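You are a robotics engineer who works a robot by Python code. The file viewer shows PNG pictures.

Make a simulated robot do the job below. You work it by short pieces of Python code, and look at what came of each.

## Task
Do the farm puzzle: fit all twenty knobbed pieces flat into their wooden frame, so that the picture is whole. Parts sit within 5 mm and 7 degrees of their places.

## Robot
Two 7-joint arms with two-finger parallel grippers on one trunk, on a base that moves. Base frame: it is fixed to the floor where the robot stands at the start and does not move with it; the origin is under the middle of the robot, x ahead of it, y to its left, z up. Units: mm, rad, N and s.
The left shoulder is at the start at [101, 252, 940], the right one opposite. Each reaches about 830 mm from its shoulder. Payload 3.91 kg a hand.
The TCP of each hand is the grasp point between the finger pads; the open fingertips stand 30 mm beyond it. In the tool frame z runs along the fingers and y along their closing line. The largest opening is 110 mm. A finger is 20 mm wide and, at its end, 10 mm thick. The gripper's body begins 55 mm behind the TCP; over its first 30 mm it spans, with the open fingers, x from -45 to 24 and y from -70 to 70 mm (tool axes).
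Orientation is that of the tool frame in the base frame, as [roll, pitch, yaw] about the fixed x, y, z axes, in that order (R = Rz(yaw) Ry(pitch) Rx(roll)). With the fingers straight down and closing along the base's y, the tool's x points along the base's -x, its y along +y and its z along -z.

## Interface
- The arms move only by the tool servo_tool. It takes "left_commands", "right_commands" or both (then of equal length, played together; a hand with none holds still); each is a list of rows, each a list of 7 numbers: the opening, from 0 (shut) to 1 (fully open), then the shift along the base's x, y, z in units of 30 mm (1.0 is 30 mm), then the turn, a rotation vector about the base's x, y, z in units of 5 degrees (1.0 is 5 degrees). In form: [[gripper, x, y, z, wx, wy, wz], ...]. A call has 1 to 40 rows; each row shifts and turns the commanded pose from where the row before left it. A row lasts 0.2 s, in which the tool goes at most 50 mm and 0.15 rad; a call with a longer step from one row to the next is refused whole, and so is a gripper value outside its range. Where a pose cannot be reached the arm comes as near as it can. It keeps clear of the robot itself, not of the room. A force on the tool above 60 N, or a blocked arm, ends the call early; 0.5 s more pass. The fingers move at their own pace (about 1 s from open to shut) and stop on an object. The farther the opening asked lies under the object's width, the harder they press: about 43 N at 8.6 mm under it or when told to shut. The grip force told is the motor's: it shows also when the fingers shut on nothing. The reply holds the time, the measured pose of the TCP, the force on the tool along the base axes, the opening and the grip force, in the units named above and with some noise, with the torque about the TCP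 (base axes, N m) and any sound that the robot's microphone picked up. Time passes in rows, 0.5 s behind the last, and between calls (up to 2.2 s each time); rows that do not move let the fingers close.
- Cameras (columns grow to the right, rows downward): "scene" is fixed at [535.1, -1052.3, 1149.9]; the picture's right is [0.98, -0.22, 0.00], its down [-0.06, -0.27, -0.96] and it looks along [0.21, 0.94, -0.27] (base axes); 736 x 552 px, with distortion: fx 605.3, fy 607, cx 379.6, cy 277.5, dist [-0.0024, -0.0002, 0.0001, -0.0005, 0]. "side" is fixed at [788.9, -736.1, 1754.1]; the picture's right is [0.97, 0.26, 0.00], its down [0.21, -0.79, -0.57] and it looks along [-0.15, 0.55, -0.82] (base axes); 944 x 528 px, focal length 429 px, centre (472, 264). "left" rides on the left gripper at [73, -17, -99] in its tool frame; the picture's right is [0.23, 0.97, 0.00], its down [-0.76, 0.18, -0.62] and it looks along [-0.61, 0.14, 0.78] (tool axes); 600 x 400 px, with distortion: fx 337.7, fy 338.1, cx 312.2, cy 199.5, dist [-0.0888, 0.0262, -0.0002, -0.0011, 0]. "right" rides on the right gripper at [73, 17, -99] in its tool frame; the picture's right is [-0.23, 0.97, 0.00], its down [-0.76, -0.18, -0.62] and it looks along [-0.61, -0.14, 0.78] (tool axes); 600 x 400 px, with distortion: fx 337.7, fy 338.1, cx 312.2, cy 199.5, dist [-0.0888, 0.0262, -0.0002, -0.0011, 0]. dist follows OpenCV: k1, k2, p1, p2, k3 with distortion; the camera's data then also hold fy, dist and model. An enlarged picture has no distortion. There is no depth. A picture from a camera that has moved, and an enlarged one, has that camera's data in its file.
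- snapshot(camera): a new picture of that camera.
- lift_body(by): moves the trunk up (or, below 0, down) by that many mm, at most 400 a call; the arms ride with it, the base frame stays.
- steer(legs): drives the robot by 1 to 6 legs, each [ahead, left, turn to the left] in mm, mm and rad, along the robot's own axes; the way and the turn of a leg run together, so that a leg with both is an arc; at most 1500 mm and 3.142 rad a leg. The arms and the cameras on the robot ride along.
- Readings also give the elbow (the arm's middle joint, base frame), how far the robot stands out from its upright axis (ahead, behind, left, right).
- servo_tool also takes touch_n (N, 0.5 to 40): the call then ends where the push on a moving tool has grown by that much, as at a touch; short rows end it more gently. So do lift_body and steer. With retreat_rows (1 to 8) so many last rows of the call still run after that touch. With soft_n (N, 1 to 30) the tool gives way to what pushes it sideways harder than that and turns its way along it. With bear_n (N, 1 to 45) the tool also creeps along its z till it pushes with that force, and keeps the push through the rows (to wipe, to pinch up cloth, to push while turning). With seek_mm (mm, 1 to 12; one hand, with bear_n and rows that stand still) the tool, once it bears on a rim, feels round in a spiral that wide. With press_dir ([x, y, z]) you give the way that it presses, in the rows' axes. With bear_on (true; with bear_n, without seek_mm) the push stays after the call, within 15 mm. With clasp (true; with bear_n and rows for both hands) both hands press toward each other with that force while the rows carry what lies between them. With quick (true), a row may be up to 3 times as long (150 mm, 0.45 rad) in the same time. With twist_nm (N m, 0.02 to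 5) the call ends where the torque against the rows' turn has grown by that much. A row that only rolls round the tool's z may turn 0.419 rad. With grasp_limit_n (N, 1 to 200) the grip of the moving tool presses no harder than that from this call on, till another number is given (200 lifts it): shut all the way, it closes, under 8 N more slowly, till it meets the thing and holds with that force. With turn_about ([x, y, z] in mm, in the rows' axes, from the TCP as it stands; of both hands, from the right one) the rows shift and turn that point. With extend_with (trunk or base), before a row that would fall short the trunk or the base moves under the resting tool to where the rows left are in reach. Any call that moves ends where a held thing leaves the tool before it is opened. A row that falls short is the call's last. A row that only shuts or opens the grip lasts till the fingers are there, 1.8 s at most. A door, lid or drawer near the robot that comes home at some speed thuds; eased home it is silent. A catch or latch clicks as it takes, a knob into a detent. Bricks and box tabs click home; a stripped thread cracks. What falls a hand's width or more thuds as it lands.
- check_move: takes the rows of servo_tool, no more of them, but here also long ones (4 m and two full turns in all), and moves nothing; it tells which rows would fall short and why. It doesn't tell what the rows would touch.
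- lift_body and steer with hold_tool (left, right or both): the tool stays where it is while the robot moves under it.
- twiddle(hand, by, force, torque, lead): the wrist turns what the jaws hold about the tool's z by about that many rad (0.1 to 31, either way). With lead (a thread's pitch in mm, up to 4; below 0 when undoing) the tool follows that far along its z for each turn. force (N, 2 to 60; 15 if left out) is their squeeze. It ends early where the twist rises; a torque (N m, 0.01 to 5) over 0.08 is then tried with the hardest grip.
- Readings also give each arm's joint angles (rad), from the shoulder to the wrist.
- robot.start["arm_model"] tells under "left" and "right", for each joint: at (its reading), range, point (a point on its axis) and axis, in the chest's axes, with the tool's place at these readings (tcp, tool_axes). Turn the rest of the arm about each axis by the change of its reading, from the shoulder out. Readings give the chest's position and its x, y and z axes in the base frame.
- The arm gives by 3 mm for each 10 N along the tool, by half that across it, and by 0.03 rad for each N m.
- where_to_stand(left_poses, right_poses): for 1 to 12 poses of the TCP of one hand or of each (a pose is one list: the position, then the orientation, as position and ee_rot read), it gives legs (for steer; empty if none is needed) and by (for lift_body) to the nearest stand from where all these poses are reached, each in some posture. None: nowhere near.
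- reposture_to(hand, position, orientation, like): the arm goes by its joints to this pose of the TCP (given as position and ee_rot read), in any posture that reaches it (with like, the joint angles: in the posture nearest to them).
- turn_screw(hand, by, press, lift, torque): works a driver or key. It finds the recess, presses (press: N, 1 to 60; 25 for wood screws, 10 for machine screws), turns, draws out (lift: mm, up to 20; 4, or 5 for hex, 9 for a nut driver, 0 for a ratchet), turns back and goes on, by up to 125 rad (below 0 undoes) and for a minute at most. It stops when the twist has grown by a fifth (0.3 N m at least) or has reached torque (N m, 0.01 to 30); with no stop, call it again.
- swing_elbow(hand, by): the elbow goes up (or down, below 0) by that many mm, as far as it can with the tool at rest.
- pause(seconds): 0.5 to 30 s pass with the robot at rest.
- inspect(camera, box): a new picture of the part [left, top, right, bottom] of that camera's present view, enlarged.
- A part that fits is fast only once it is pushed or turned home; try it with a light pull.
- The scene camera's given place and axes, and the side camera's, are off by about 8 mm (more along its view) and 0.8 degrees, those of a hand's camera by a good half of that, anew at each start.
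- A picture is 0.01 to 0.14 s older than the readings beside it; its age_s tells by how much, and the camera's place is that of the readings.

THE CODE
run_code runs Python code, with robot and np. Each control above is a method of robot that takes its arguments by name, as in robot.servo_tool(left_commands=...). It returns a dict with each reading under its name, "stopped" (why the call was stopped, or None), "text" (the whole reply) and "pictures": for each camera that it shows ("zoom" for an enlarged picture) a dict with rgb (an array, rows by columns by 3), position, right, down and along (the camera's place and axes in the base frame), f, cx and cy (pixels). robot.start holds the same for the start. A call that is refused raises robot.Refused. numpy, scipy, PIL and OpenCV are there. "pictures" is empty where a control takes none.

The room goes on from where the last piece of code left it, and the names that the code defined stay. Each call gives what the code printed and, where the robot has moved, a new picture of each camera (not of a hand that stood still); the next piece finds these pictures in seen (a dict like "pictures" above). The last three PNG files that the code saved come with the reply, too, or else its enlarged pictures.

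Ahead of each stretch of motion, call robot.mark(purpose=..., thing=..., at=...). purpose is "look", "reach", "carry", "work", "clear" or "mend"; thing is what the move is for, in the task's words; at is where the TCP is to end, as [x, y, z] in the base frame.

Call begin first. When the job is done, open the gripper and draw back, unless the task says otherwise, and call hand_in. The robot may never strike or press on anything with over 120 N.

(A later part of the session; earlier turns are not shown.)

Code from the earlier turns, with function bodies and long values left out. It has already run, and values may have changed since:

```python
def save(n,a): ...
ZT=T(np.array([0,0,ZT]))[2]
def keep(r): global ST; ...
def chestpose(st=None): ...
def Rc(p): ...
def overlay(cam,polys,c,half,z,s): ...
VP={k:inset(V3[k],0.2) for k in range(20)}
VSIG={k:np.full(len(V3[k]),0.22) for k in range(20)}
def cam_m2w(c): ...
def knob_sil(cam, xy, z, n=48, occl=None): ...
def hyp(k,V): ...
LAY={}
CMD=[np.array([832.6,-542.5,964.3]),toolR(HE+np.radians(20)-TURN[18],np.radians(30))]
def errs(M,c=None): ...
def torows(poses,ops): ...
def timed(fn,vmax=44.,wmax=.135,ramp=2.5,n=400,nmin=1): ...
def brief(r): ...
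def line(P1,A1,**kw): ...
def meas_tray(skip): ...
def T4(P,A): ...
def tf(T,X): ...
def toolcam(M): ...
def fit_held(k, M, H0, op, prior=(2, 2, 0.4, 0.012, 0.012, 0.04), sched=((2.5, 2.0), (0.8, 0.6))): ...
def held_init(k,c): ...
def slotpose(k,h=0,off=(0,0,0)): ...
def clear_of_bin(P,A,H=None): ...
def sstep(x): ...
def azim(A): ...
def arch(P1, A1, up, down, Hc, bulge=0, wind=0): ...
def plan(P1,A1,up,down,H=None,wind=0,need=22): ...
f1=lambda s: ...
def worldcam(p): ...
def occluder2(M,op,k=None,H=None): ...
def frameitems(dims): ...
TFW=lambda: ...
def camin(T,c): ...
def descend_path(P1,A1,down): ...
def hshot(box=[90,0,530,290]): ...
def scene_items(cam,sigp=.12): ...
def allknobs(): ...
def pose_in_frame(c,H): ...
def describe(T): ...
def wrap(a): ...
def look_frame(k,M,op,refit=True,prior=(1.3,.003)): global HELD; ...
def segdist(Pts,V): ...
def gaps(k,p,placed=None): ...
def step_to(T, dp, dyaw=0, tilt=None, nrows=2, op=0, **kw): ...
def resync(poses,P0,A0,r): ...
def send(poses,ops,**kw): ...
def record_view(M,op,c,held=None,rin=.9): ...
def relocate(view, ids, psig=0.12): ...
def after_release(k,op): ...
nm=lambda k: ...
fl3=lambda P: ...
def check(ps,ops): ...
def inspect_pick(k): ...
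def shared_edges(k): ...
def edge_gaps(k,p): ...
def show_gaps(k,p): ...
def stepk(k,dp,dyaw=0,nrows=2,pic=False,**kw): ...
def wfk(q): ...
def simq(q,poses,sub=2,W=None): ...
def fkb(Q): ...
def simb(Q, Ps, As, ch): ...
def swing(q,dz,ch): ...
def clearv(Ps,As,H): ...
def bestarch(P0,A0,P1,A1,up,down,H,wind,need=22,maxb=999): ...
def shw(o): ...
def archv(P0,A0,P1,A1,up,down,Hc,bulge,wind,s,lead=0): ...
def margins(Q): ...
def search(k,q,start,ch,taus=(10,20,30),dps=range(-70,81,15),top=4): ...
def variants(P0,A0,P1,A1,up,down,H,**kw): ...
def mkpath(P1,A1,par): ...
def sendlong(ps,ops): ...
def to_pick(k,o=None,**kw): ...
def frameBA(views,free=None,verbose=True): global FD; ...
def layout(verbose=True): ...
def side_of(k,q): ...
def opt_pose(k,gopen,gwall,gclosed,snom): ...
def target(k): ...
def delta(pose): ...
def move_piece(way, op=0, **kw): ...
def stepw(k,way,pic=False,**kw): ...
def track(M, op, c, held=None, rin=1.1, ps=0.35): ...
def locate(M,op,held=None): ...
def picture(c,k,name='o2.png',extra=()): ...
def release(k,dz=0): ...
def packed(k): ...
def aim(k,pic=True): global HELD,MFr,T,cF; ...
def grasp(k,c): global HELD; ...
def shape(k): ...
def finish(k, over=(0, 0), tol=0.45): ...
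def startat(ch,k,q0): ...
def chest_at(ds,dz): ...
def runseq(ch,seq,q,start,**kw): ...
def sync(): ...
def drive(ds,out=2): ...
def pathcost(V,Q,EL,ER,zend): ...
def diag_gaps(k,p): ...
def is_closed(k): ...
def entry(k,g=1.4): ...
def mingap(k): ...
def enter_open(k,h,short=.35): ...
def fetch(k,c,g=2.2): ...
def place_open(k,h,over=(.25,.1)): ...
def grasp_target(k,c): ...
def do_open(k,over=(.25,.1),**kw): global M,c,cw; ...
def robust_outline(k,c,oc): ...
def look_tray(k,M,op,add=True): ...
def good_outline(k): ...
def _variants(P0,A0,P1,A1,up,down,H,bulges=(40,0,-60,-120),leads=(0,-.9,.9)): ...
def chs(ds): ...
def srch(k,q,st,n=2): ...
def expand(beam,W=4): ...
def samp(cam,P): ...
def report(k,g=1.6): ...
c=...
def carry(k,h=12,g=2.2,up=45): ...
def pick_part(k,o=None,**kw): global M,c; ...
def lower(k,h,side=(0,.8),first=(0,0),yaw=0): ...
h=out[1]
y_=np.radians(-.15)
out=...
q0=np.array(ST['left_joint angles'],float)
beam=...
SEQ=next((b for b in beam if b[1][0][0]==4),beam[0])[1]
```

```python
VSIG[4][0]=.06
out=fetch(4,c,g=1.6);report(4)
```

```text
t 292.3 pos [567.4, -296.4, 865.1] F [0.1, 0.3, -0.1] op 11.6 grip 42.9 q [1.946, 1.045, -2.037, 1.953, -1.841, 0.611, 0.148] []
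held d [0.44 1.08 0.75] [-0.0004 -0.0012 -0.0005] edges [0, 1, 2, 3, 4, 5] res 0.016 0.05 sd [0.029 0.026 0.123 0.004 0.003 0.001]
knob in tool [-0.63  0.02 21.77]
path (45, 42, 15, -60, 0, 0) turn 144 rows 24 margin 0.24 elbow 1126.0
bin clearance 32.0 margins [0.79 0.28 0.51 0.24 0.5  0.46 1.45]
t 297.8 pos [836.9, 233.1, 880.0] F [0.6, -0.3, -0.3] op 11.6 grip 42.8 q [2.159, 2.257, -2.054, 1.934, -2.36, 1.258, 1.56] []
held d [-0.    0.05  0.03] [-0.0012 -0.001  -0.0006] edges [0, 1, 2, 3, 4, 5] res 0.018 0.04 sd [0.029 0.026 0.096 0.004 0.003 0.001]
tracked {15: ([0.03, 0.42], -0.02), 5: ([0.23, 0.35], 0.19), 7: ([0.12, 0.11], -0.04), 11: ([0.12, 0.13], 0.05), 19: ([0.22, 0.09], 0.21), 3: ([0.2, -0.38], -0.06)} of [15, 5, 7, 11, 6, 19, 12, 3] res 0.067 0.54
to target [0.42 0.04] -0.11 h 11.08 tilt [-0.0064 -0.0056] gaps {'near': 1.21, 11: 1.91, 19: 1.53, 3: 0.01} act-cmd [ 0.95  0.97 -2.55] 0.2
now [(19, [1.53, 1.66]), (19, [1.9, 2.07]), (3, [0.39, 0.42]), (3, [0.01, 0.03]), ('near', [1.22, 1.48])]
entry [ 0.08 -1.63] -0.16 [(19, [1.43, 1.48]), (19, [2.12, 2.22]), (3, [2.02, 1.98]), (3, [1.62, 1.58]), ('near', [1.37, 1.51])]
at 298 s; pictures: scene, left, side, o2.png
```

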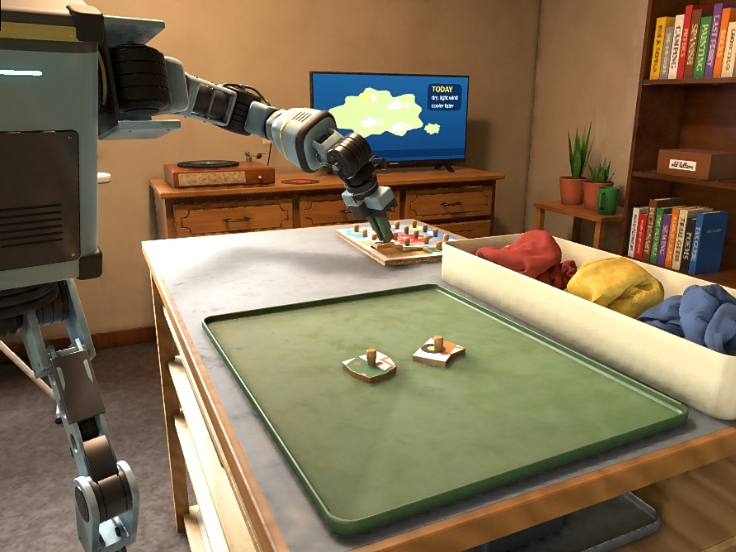

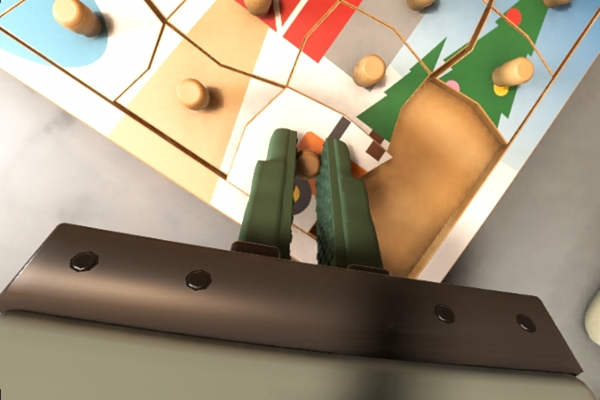

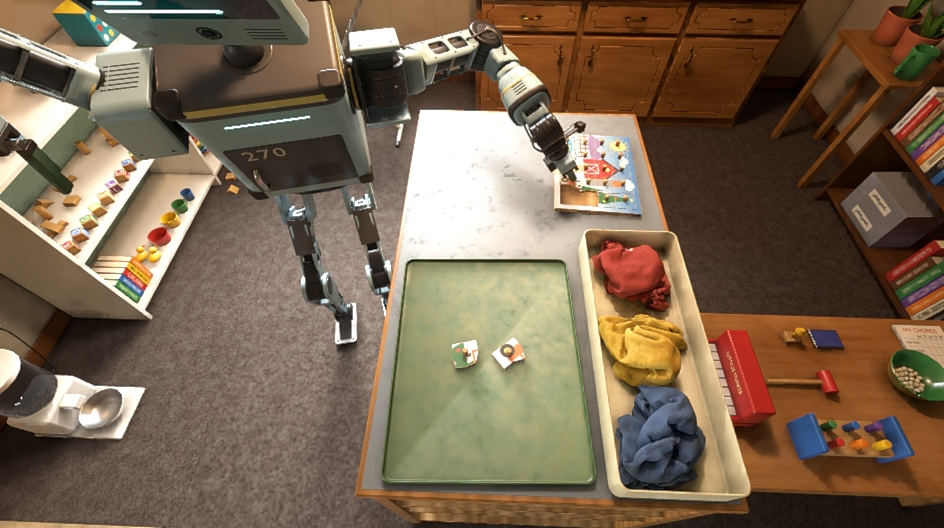

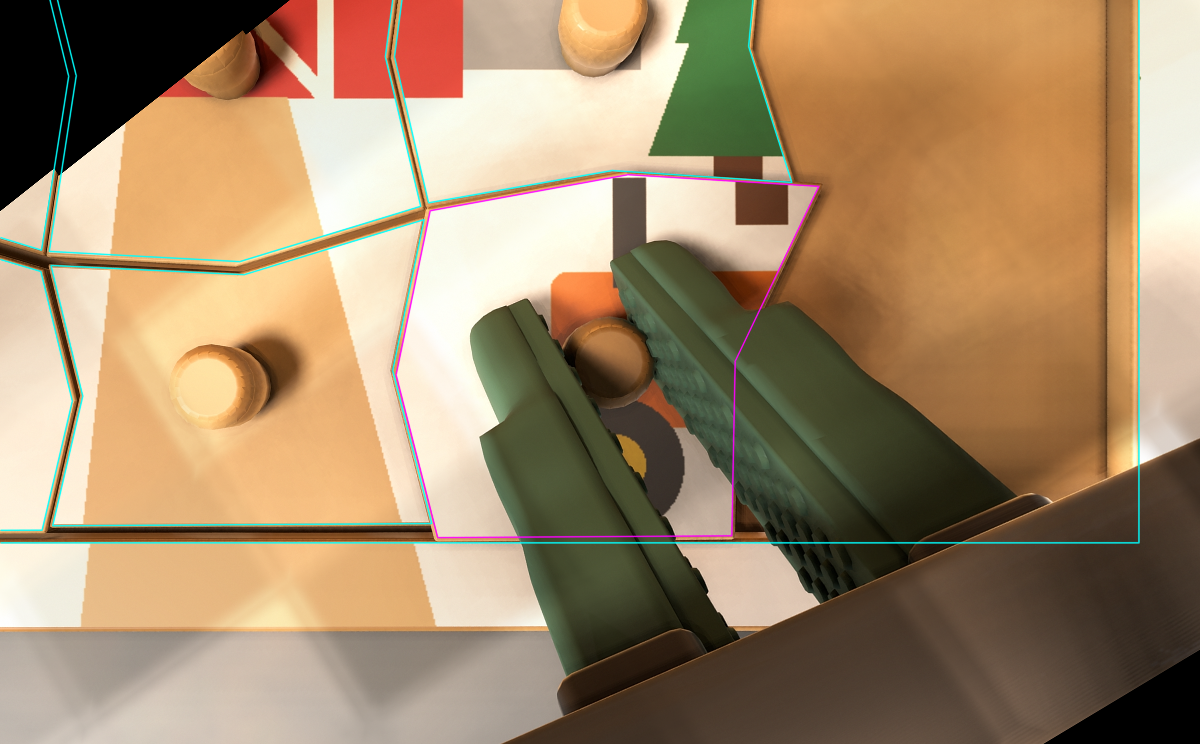

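```python
h=out[1];y_=np.radians(-.12)
out=stepw(4,[((.05,-.9,10.1-h),y_*.5),((.1,-1.,8.4-h),y_),((.1,-1.,6-h),y_),((.15,-.5,3.9-h),y_),((.2,0,2.2-h),y_)],touch_n=5);report(4)
if out[1]<5: cw=finish(4,over=(0,.2))
```

```text
t 299.1 pos [835.7, 230.4, 870.7] F [-0.2, -0.5, 0.1] op 11.6 grip 43.0 q [2.162, 2.248, -2.084, 1.923, -2.374, 1.241, 1.578] []
held d [-0.01  0.    0.02] [-0.0011 -0.0007 -0.    ] edges [0, 1, 2, 3, 4, 5] res 0.017 0.04 sd [0.029 0.026 0.095 0.004 0.003 0.001]
tracked {15: ([-0.03, -0.28], -0.08), 11: ([-0.3, 0.0], 0.23)} of [15, 5, 7, 11, 19, 12, 3] res 0.081 0.55
to target [0.84 0.58] -0.14 h 3.11 tilt [-0.0061 -0.0065] gaps {'near': 0.77, 11: 2.33, 19: 1.87, 3: 0.42} act-cmd [ 0.32  0.49 -1.67] 0.35
cmd [ 0.2   0.   -8.88] -0.12 act [-0.42 -0.48 -7.97] 0.02
now [(19, [1.88, 2.01]), (19, [2.37, 2.56]), (3, [1.0, 1.04]), (3, [0.43, 0.46]), ('near', [0.79, 1.06])]
entry [ 0.49 -1.09] -0.18 [(19, [1.42, 1.46]), (19, [2.1, 2.2]), (3, [2.02, 1.98]), (3, [1.62, 1.58]), ('near', [1.35, 1.49])]
t 299.8 pos [836.7, 231.1, 868.3] F [0.7, 0.6, -0.3] op 11.6 grip 43.1 q [2.164, 2.244, -2.093, 1.915, -2.375, 1.232, 1.58] []
held d [-0.01  0.    0.  ] [-0.0007 -0.0004  0.    ] edges [0, 1, 2, 3, 4, 5] res 0.015 0.04 sd [0.028 0.026 0.095 0.004 0.003 0.001]
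tracked {} of [15, 5, 7, 11, 19, 12, 3] res 0.081 0.55
to target [-0.04  0.17] -0.11 h 0.65 tilt [-0.0058 -0.0067] gaps {'near': 1.65, 11: 1.38, 19: 1.05, 3: 0.24} act-cmd [ 0.52  0.32 -0.97] 0.45
cmd [ 0.67  0.62 -3.16] -0.14 act [ 0.86  0.45 -2.45] -0.03
t 300.4 pos [836.8, 231.0, 868.3] F [-0.8, 0.2, -0.4] op 26.5 grip 0.0 q [2.166, 2.244, -2.093, 1.915, -2.375, 1.232, 1.58] []
tracked {12: ([0.02, 0.13], -0.0), 3: ([0.03, 0.13], -0.01), 4: ([0.35, -0.39], -0.04)} of [15, 5, 7, 11, 19, 12, 3, 4] res 0.076 0.55
released 4 off nominal [1.66 1.4 ] 0.11 [(19, [0.76, 0.85]), (19, [1.23, 1.37]), (3, [0.87, 0.89]), (3, [0.83, 0.85]), ('near', [2.03, 2.26])]
at 300 s; pictures: scene, left, side, o3.png
```

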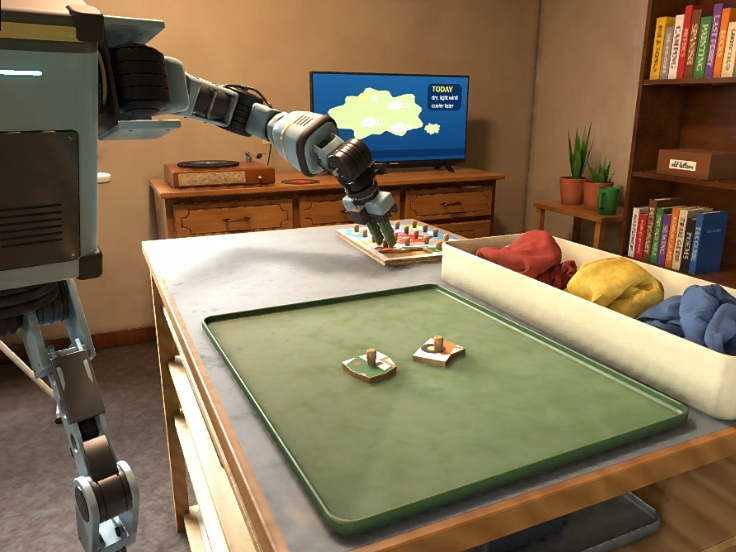

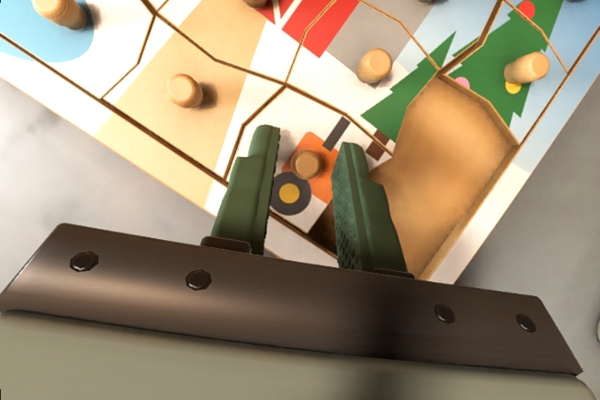

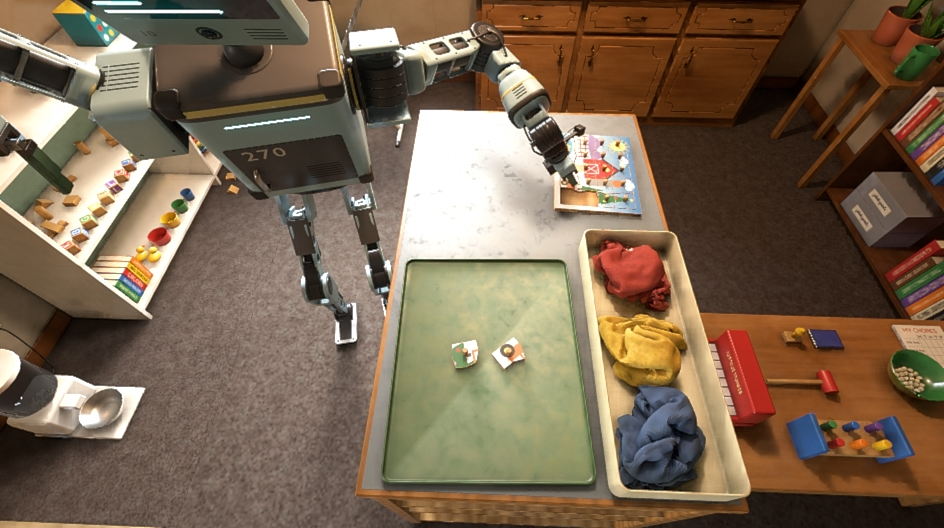

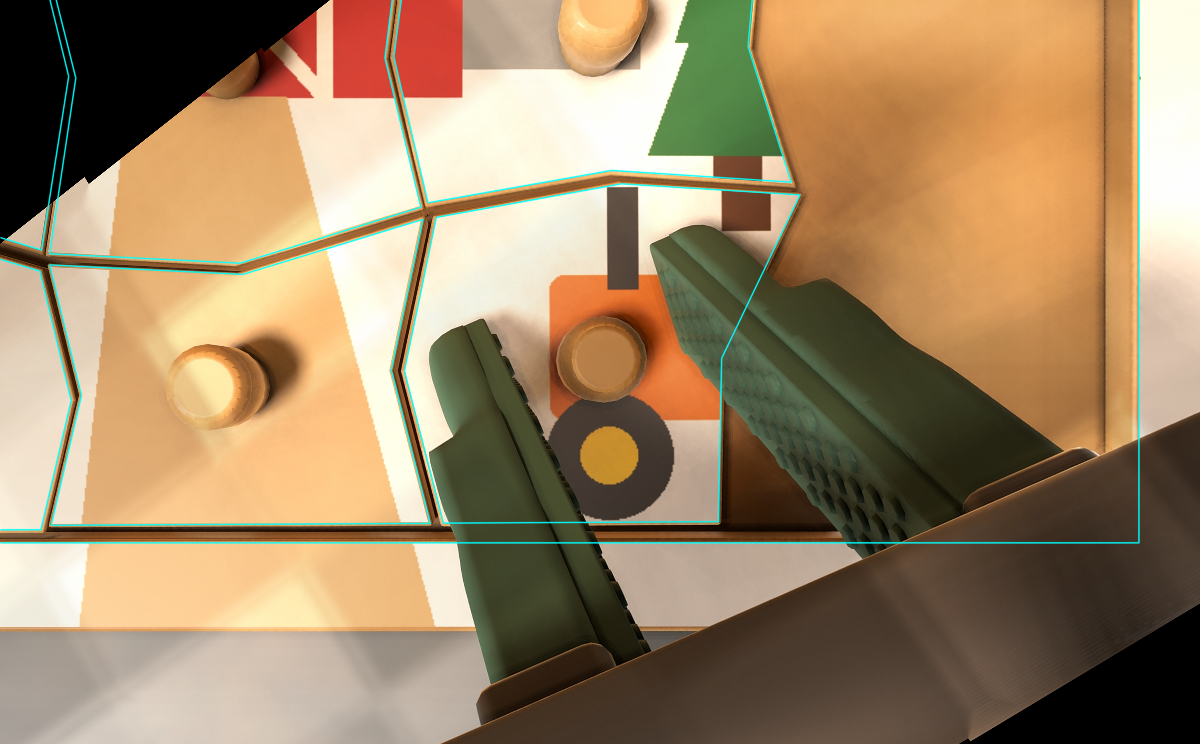

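```python
ZB=np.array([-.7,-.6,1.8]);BIAS=np.array([.5,.4,0])
ch0=chestpose();q0=np.array(ST['left_joint angles'],float)
beam=[(0,[],q0,(CMD[0].copy(),CMD[1].copy()))]
for lv in range(2):
    beam=expand(beam,4)
SEQ=beam[0][1]
for k,o in SEQ: print(k,shw(o))
ok=pick_part(9,SEQ[0][1])
```

```text
9 {'tau': 30, 'dp': 20, 'go': (36, 15, 15, 0, 0, 0), 'back': (45, 50, 15, 40, 0, 0), 'turn': (-162, 163), 'cb': 140, 'margin': 0.26, 'j': 4, 'ez': (1131, 1133), 'j4': (1.27, 1.73), 'cost': 2.24}
10 {'tau': 30, 'dp': 0, 'go': (36, 15, 40, 40, 0, 0), 'back': (45, 50, 15, 40, 0, -0.9), 'turn': (-67, 47), 'cb': 124, 'margin': 0.26, 'j': 4, 'ez': (1118, 1118), 'j4': (1.5, 1.98), 'cost': 1.43}
9 {'tau': 30, 'dp': 20, 'go': (36, 15, 15, 0, 0, 0), 'back': (45, 50, 15, 40, 0, 0), 'turn': (-162, 163), 'cb': 140, 'margin': 0.26, 'j': 4, 'ez': (1131, 1133), 'j4': (1.27, 1.73), 'cost': 2.24}
path (36, 15, 15, 0, 0, 0) turn -162 rows 25 margin 0.26 elbow 1129.0
t 305.9 pos [688.4, -355.8, 911.8] F [0.4, -0.2, -1.0] op 73.5 grip 0.0 q [1.887, 0.927, -1.787, 1.319, -1.096, 0.958, -0.979] []
pnp [ 0.57  0.13 -0.55] [ 0.0004 -0.0015 -0.0021] 9 0.077 knob moved [-0.03  0.01] seen-model [-0.02 -0.06] [(33, 0.02, 0.05), (33, 0.03, 0.12), (26, 0.02, 0.03), (26, 0.11, 0.06), (30, -0.1, 0.06), (29, 0.06, 0.08), (66, -0.03, 0.07)]
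cam-cmd [-1.13 -1.48 -0.09] [0.0023 0.0015 0.0026] seen-cmd [-0.33 -1.29 -0.64] [0.0027 0.     0.0005]
layout W,H,inset [211.75  299.358   1.023] bias -0.036 rms 0.98
True (False, True) [-0.23  0.82 -0.  ] [(7, [1.73, 1.89]), (7, [1.83, 1.81]), (19, [3.0, 3.02]), (19, [2.12, 2.13]), ('right', [1.19, 1.29])]
at 306 s; pictures: scene, left, side, o1.png
```

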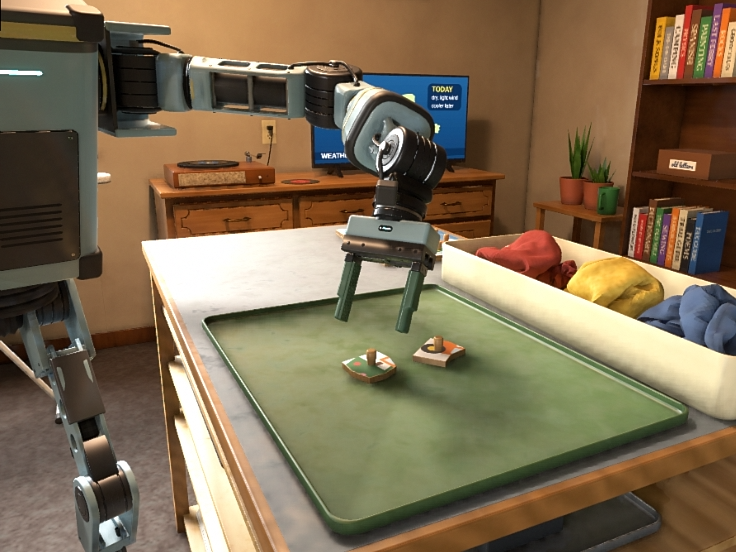

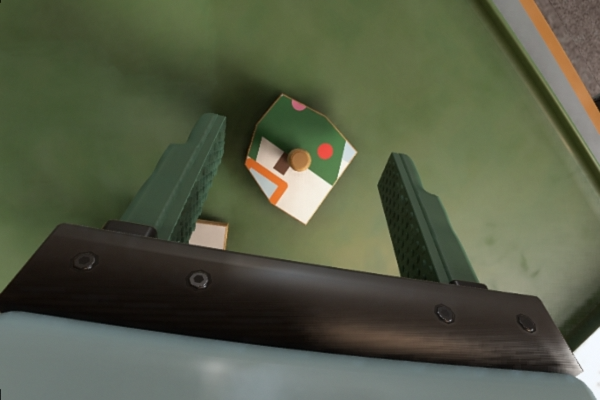

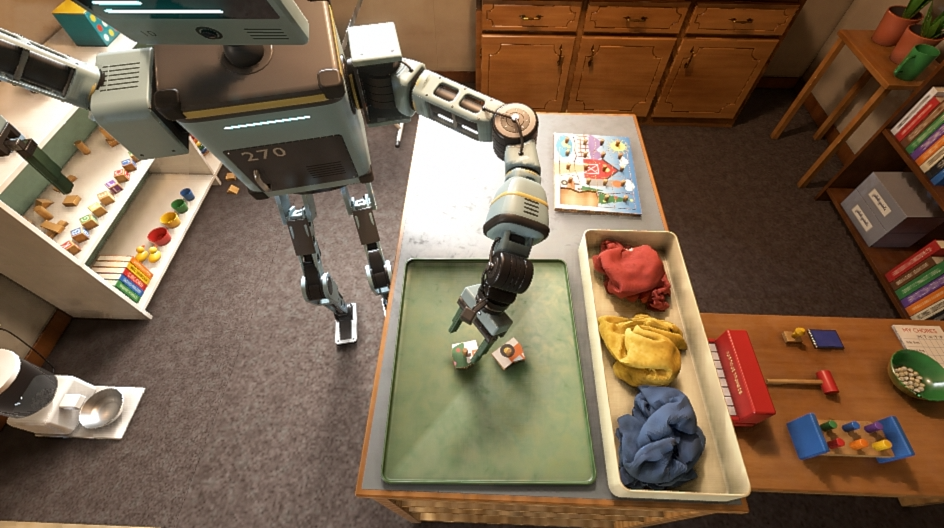

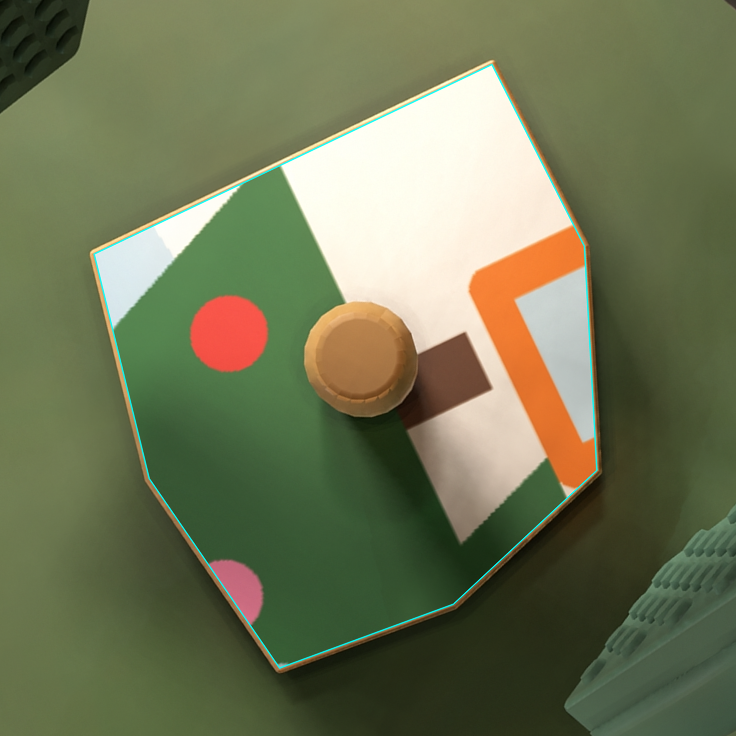

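```python
out=fetch(9,c,g=1.6);report(9)
```

```text
t 307.8 pos [686.8, -355.1, 865.9] F [0.0, -0.3, -0.4] op 11.4 grip 42.5 q [1.815, 0.89, -1.815, 1.262, -1.065, 0.887, -1.045] []
held d [ 0.92  0.94 -0.05] [ 0.0004  0.0001 -0.0013] edges [0, 1, 2, 3, 4, 5, 6] res 0.013 0.03 sd [0.027 0.035 0.13  0.004 0.004 0.001]
knob in tool [-1.15 -0.09 22.39]
path (45, 42, 15, 40, 0, 0) turn 163 rows 26 margin 0.26 elbow 1135.0
bin clearance 26.0 margins [0.74 0.48 0.45 0.26 0.58 0.56 1.4 ]
t 313.5 pos [893.2, 177.0, 880.4] F [0.1, -0.4, -0.4] op 11.4 grip 43.2 q [2.173, 2.0, -2.079, 1.738, -2.265, 1.251, 1.628] []
held d [ 0.08  0.11 -0.03] [-0.0008  0.     -0.0007] edges [0, 1, 2, 3, 5, 6] res 0.013 0.03 sd [0.029 0.035 0.108 0.004 0.004 0.001]
tracked {15: ([-0.05, 0.27], 0.12), 11: ([0.11, -0.0], -0.21), 3: ([0.13, 0.43], -0.09)} of [15, 5, 7, 11, 19, 3, 4] res 0.06 0.59
to target [1.85 0.28] -0.36 h 12.05 tilt [-0.0037  0.0043] gaps {'right': 0.76, 5: 3.12, 7: 1.67, 19: 2.21, 4: 1.13} act-cmd [ 0.43  0.28 -1.72] 0.36
now [(7, [1.69, 2.01]), (7, [2.03, 2.16]), (19, [3.11, 3.27]), (19, [2.22, 2.39]), ('right', [0.79, 1.16])]
entry [0.34 0.27] -0.32 [(7, [1.53, 1.71]), (7, [1.67, 1.65]), (19, [2.94, 2.98]), (19, [2.13, 2.18]), ('right', [1.21, 1.3])]
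at 314 s; pictures: scene, left, side, o2.png
```

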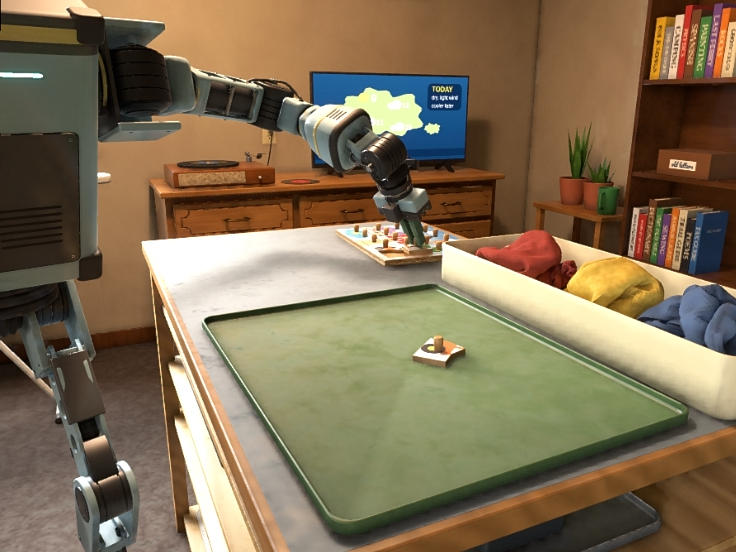

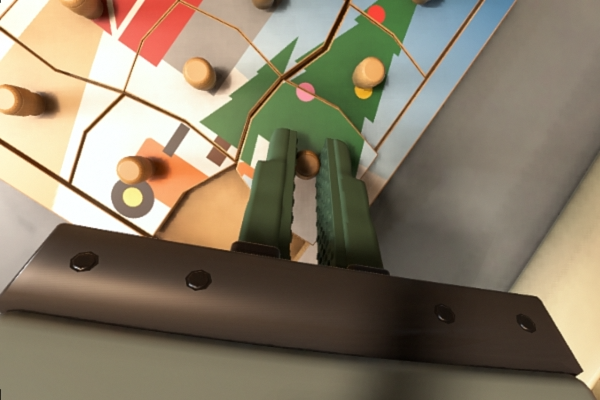

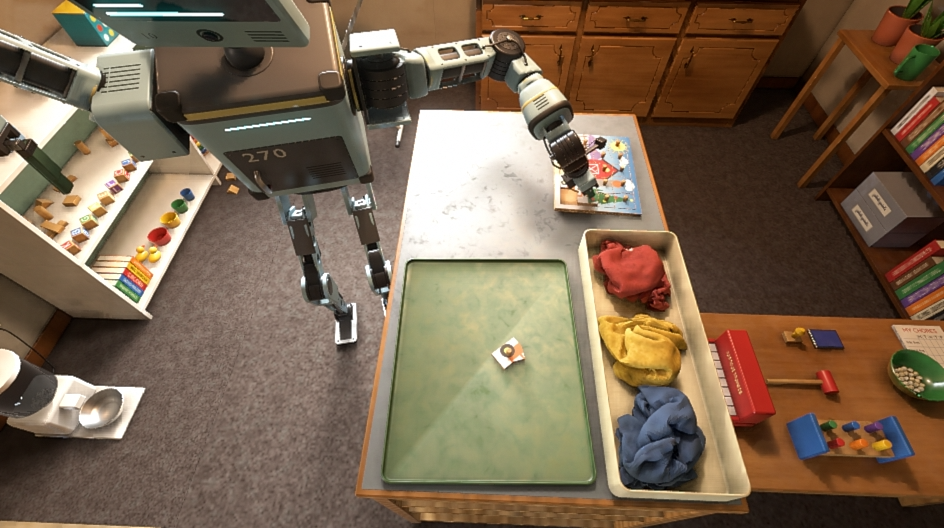

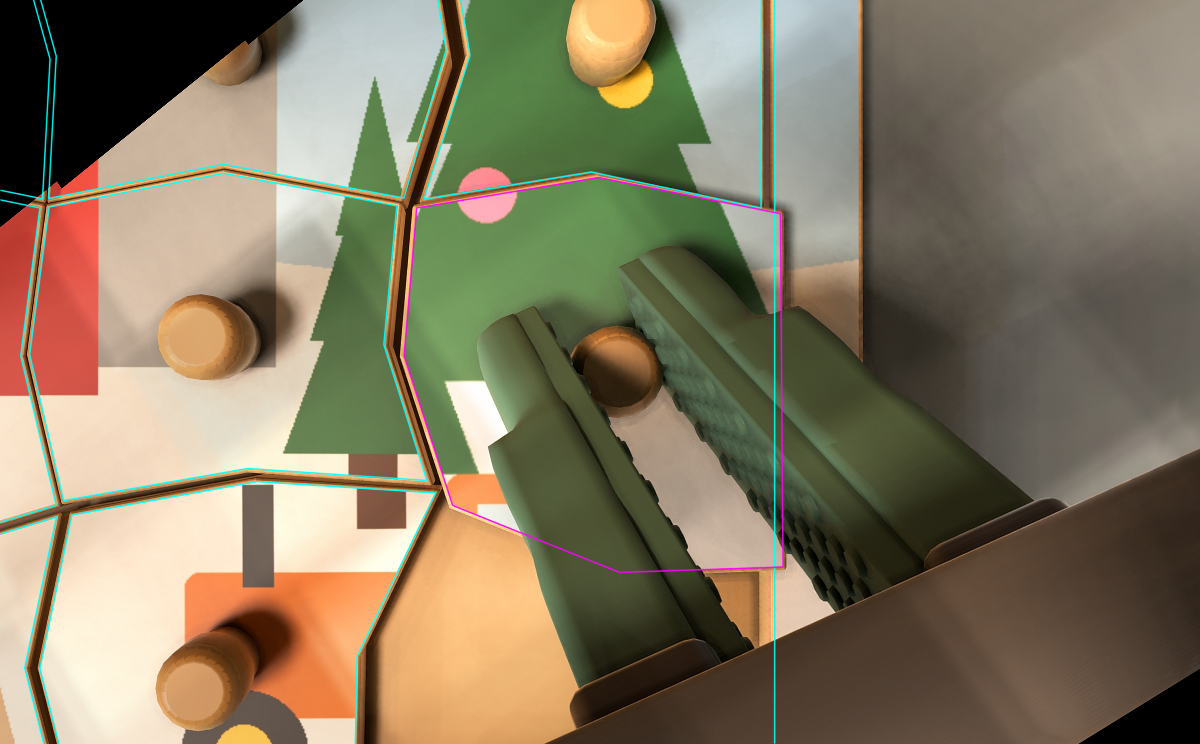

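```python
h=out[1];y_=np.radians(-.33)
out=stepw(9,[((.5,.35,10.3-h),y_*.7),((.6,.4,8.4-h),y_),((.6,.4,6-h),y_),((1.2,.35,3.9-h),y_),((1.7,.3,2.2-h),y_)],touch_n=5);report(9)
if out[1]<5: cw=finish(9,over=(.4,0))
e=entry(10,1.5);print((e-LAY['PO'][10]).round(2),show_gaps(10,e))
```

```text
t 315.0 pos [894.8, 177.2, 871.0] F [-0.2, 0.9, 0.4] op 11.4 grip 43.4 q [2.168, 1.988, -2.11, 1.719, -2.267, 1.215, 1.639] []
held d [-0.    0.01 -0.01] [-0.0006  0.0003 -0.0001] edges [0, 1, 2, 3, 5, 6] res 0.013 0.03 sd [0.029 0.035 0.108 0.004 0.004 0.001]
tracked {} of [15, 5, 7, 11, 19, 3, 4] res 0.061 0.56
to target [0.21 0.97] 0.14 h 1.9 tilt [-0.0041  0.004 ] gaps {'right': 0.31, 5: 2.87, 7: 0.11, 19: 3.46, 4: 2.21} act-cmd [ 0.37 -0.67 -2.01] 0.18
cmd [ 1.7   0.3  -9.85] -0.33 act [  1.64  -0.65 -10.14] -0.51
now [(7, [0.11, 0.23]), (7, [0.56, 0.48]), (19, [3.85, 3.83]), (19, [3.49, 3.46]), ('right', [0.38, 0.31])]
entry [-1.32  0.94] 0.19 [(7, [1.53, 1.73]), (7, [1.7, 1.71]), (19, [2.96, 3.01]), (19, [2.16, 2.2]), ('right', [1.23, 1.33])]
t 315.6 pos [894.4, 179.0, 869.3] F [-0.5, -0.5, 2.8] op 11.4 grip 42.2 q [2.166, 1.986, -2.114, 1.716, -2.269, 1.21, 1.639] []
held d [-0.  0. -0.] [-0.0005  0.0003  0.    ] edges [0, 1, 2, 3, 5, 6] res 0.012 0.03 sd [0.029 0.035 0.108 0.004 0.004 0.001]
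tracked {} of [15, 5, 7, 11, 19, 3, 4] res 0.058 0.55
to target [-0.09 -0.08] 0.16 h 0.96 tilt [-0.0034  0.0032] gaps {'right': 1.39, 5: 1.7, 7: 0.02, 19: 2.51, 4: 1.28} act-cmd [ 0.23 -0.35 -1.  ] 0.01
cmd [ 0.49  0.78 -1.95] 0.14 act [ 0.35  1.1  -0.94] -0.04
t 316.2 pos [895.6, 178.3, 869.0] F [-0.2, 0.8, -0.1] op 26.6 grip 0.1 q [2.166, 1.986, -2.117, 1.714, -2.269, 1.208, 1.641] []
tracked {9: ([0.06, 0.13], 0.06)} of [15, 5, 7, 11, 19, 3, 4, 9] res 0.065 0.55
released 9 off nominal [1.55 1.15] -0.17 [(7, [0.01, 0.17]), (7, [0.05, 0.02]), (19, [2.54, 2.56]), (19, [2.44, 2.45]), ('right', [1.59, 1.55])]
[ 0.87  1.   -0.  ] [('right', [0.96, 0.99]), (9, [1.34, 1.52]), (9, [1.17, 1.44]), (4, [1.64, 1.33]), (4, [0.88, 1.19]), ('near', [1.0, 1.34])]
at 316 s; pictures: scene, left, side, o3.png
```

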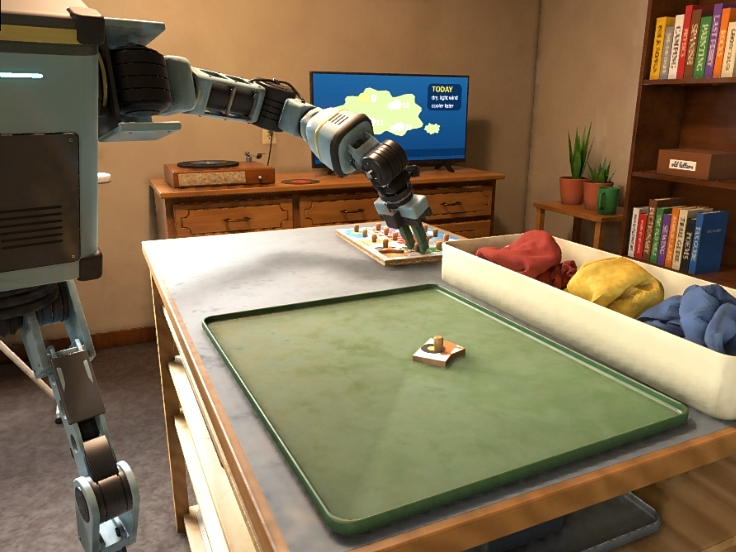

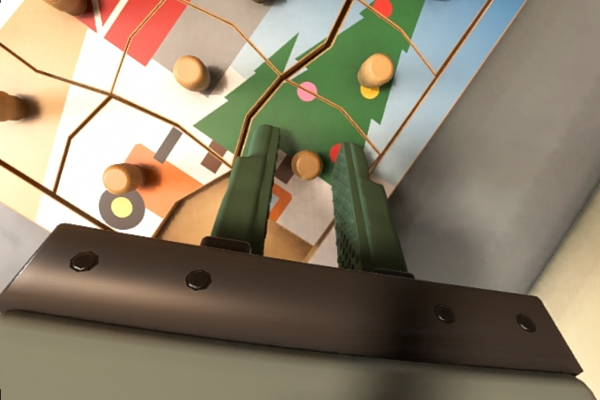

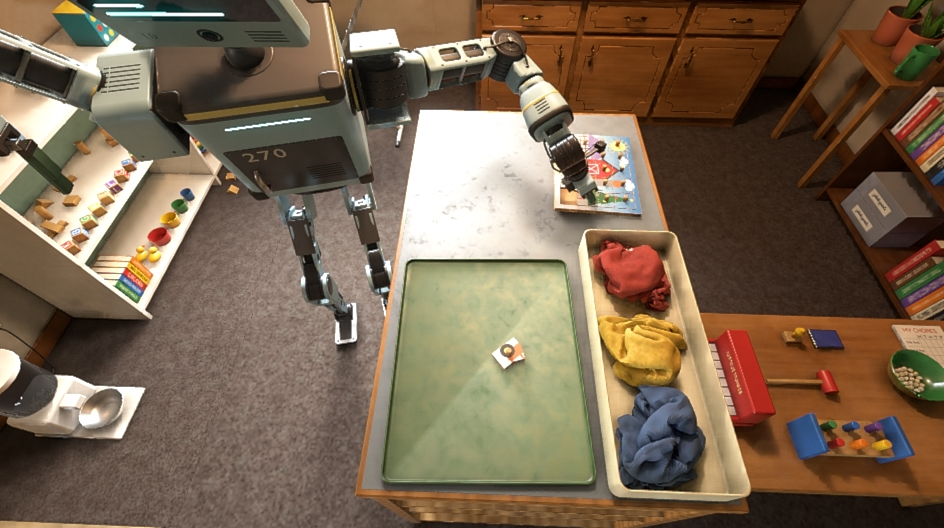

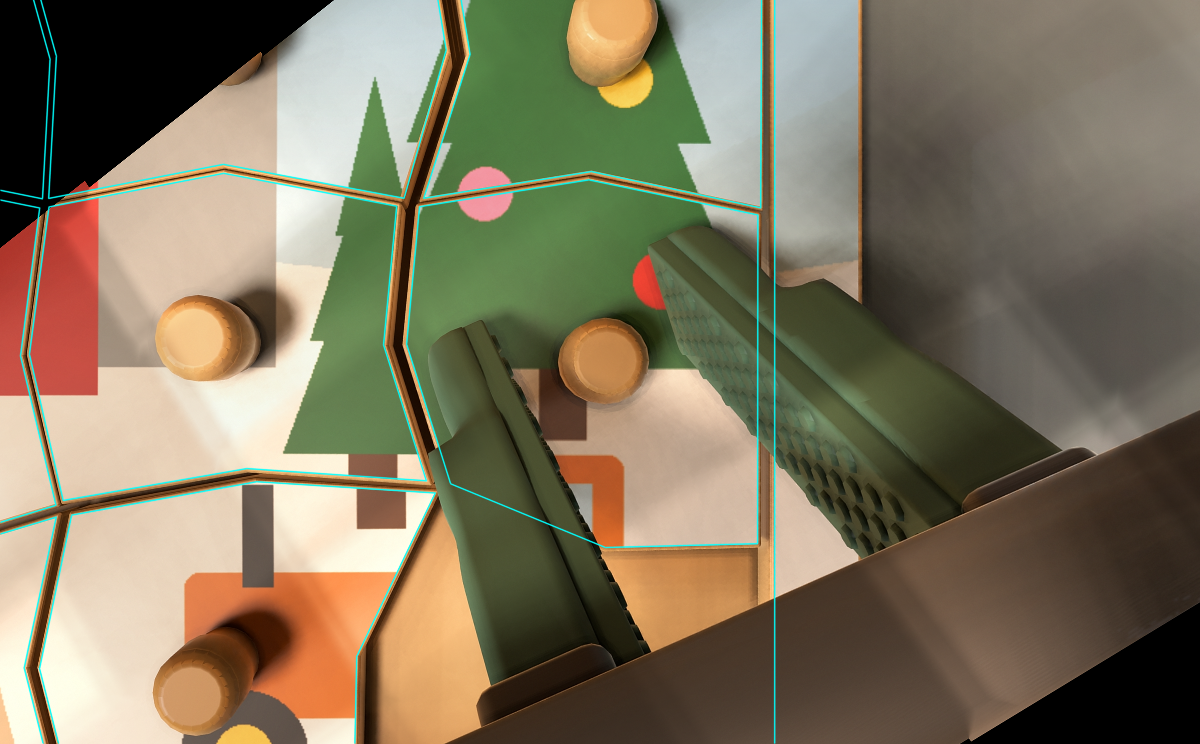

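```python
ZB=np.array([-.5,-.2,1.5]);BIAS=np.array([.4,0,0])
ok=pick_part(10,taus=(30,),dps=range(-20,41,10))
```

```text
10 {'tau': 30, 'dp': 10, 'go': (36, 15, 40, 40, 0, 0), 'back': (45, 50, 15, 40, 0, -0.9), 'turn': (-57, 47), 'cb': 129, 'margin': 0.25, 'j': 4, 'ez': (1130, 1130), 'j4': (1.48, 1.97), 'cost': 1.38}
path (36, 15, 40, 40, 0, 0) turn -57 rows 17 margin 0.38 elbow 1140.0
t 320.1 pos [764.2, -335.6, 911.3] F [1.2, -0.1, -0.2] op 74.4 grip 0.1 q [2.019, 0.869, -1.984, 1.515, -2.072, 1.124, 1.534] []
pnp [ 0.22 -0.37  0.65] [-0.0011 -0.0007  0.0005] 6 0.064 knob moved [0.09 0.  ] seen-model [0.02 0.02] [(52, 0.02, -0.06), (28, -0.05, 0.01), (28, -0.07, 0.09), (35, 0.01, -0.11), (28, -0.01, 0.21), (79, -0.12, 0.09)]
cam-cmd [-1.71 -1.84  0.21] [0.0009 0.0009 0.0067] seen-cmd [-1.4  -2.35  0.86] [-0.0003  0.0003  0.0072]
layout W,H,inset [211.673 299.431   1.015] bias 0.034 rms 1.12
True (True, True) [0.84 0.8  0.  ] [('right', [0.94, 1.02]), (9, [1.51, 1.62]), (9, [1.39, 1.45]), (4, [1.55, 1.41]), (4, [1.06, 0.95]), ('near', [1.2, 1.28])]
at 320 s; pictures: scene, left, side, o1.png
```

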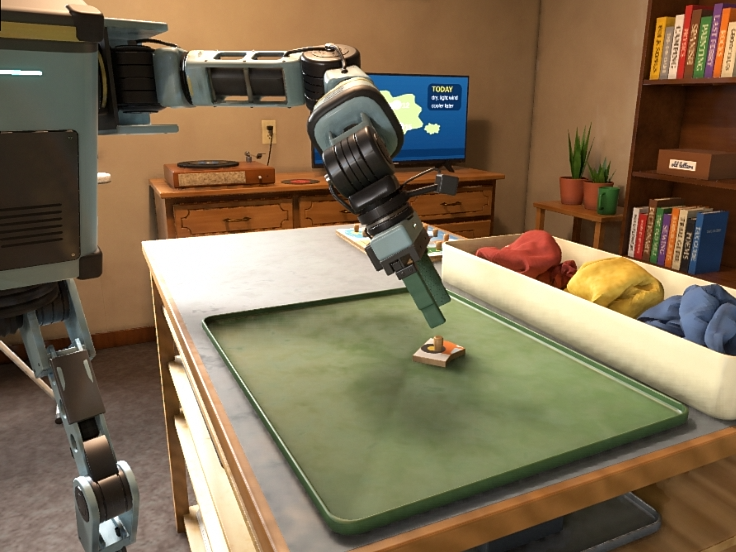

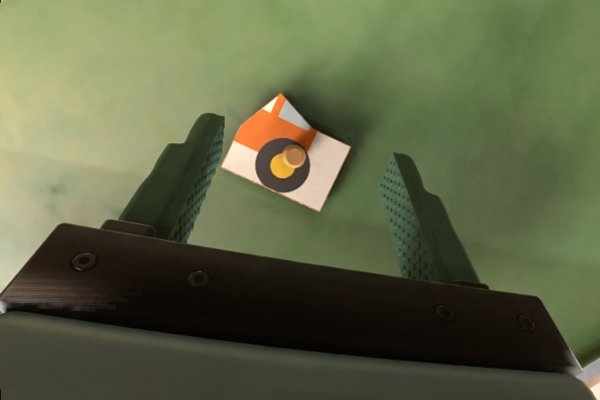

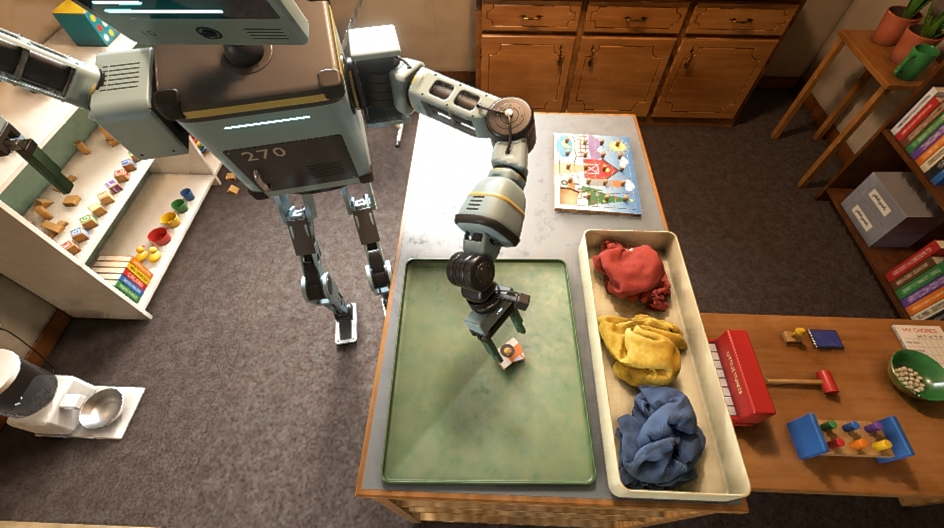

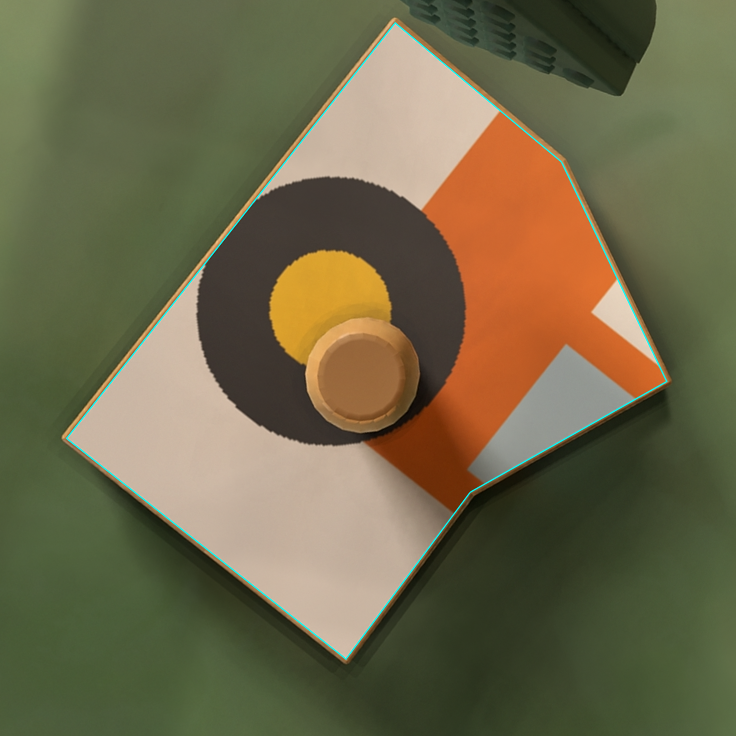

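```python
out=fetch(10,c,g=1.3);report(10)
```

```text
t 322.3 pos [765.6, -335.4, 867.6] F [-0.7, -0.4, 0.3] op 11.4 grip 43.7 q [1.927, 0.848, -1.988, 1.464, -2.129, 1.049, 1.567] []
held d [ 0.46 -0.26 -1.45] [ 0.0005 -0.0005  0.0052] edges [0, 1, 2, 3, 4, 5] res 0.011 0.03 sd [0.023 0.027 0.104 0.003 0.004 0.001]
knob in tool [-0.27  0.06 24.51]
path (45, 42, 15, 40, 0, -0.9) turn 47 rows 17 margin 0.26 elbow 1135.0
bin clearance 30.0 margins [0.82 0.39 0.49 0.26 0.51 0.66 1.41]
t 326.2 pos [839.4, 173.8, 882.4] F [0.3, -0.3, -0.1] op 11.4 grip 43.0 q [2.143, 2.154, -2.07, 1.976, -2.351, 1.234, 1.541] []
held d [-0.01  0.    0.01] [ 0.0003 -0.0011  0.0002] edges [0, 1, 2, 3, 4, 5] res 0.011 0.03 sd [0.023 0.027 0.085 0.003 0.004 0.001]
tracked {7: ([0.14, 0.05], 0.06), 11: ([0.43, 0.06], -0.17), 19: ([0.01, -0.26], -0.08), 12: ([0.06, 0.5], -0.04)} of [7, 11, 19, 12, 3, 4, 9] res 0.045 0.4
to target [-0.16 -0.4 ] -0.23 h 11.34 tilt [-0.0016 -0.0053] gaps {'near': 1.11, 'right': 1.24, 19: 2.8, 4: 0.6, 9: 1.31} act-cmd [ 0.58  0.51 -2.17] 0.2
now [('right', [1.25, 1.48]), (9, [1.33, 1.53]), (9, [1.54, 1.7]), (4, [1.1, 1.05]), (4, [0.62, 0.6]), ('near', [1.13, 1.43])]
entry [-0.05 -0.41] -0.21 [('right', [0.92, 1.0]), (9, [1.49, 1.61]), (9, [1.41, 1.47]), (4, [1.55, 1.4]), (4, [1.04, 0.93]), ('near', [1.2, 1.28])]
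at 326 s; pictures: scene, left, side, o2.png
```

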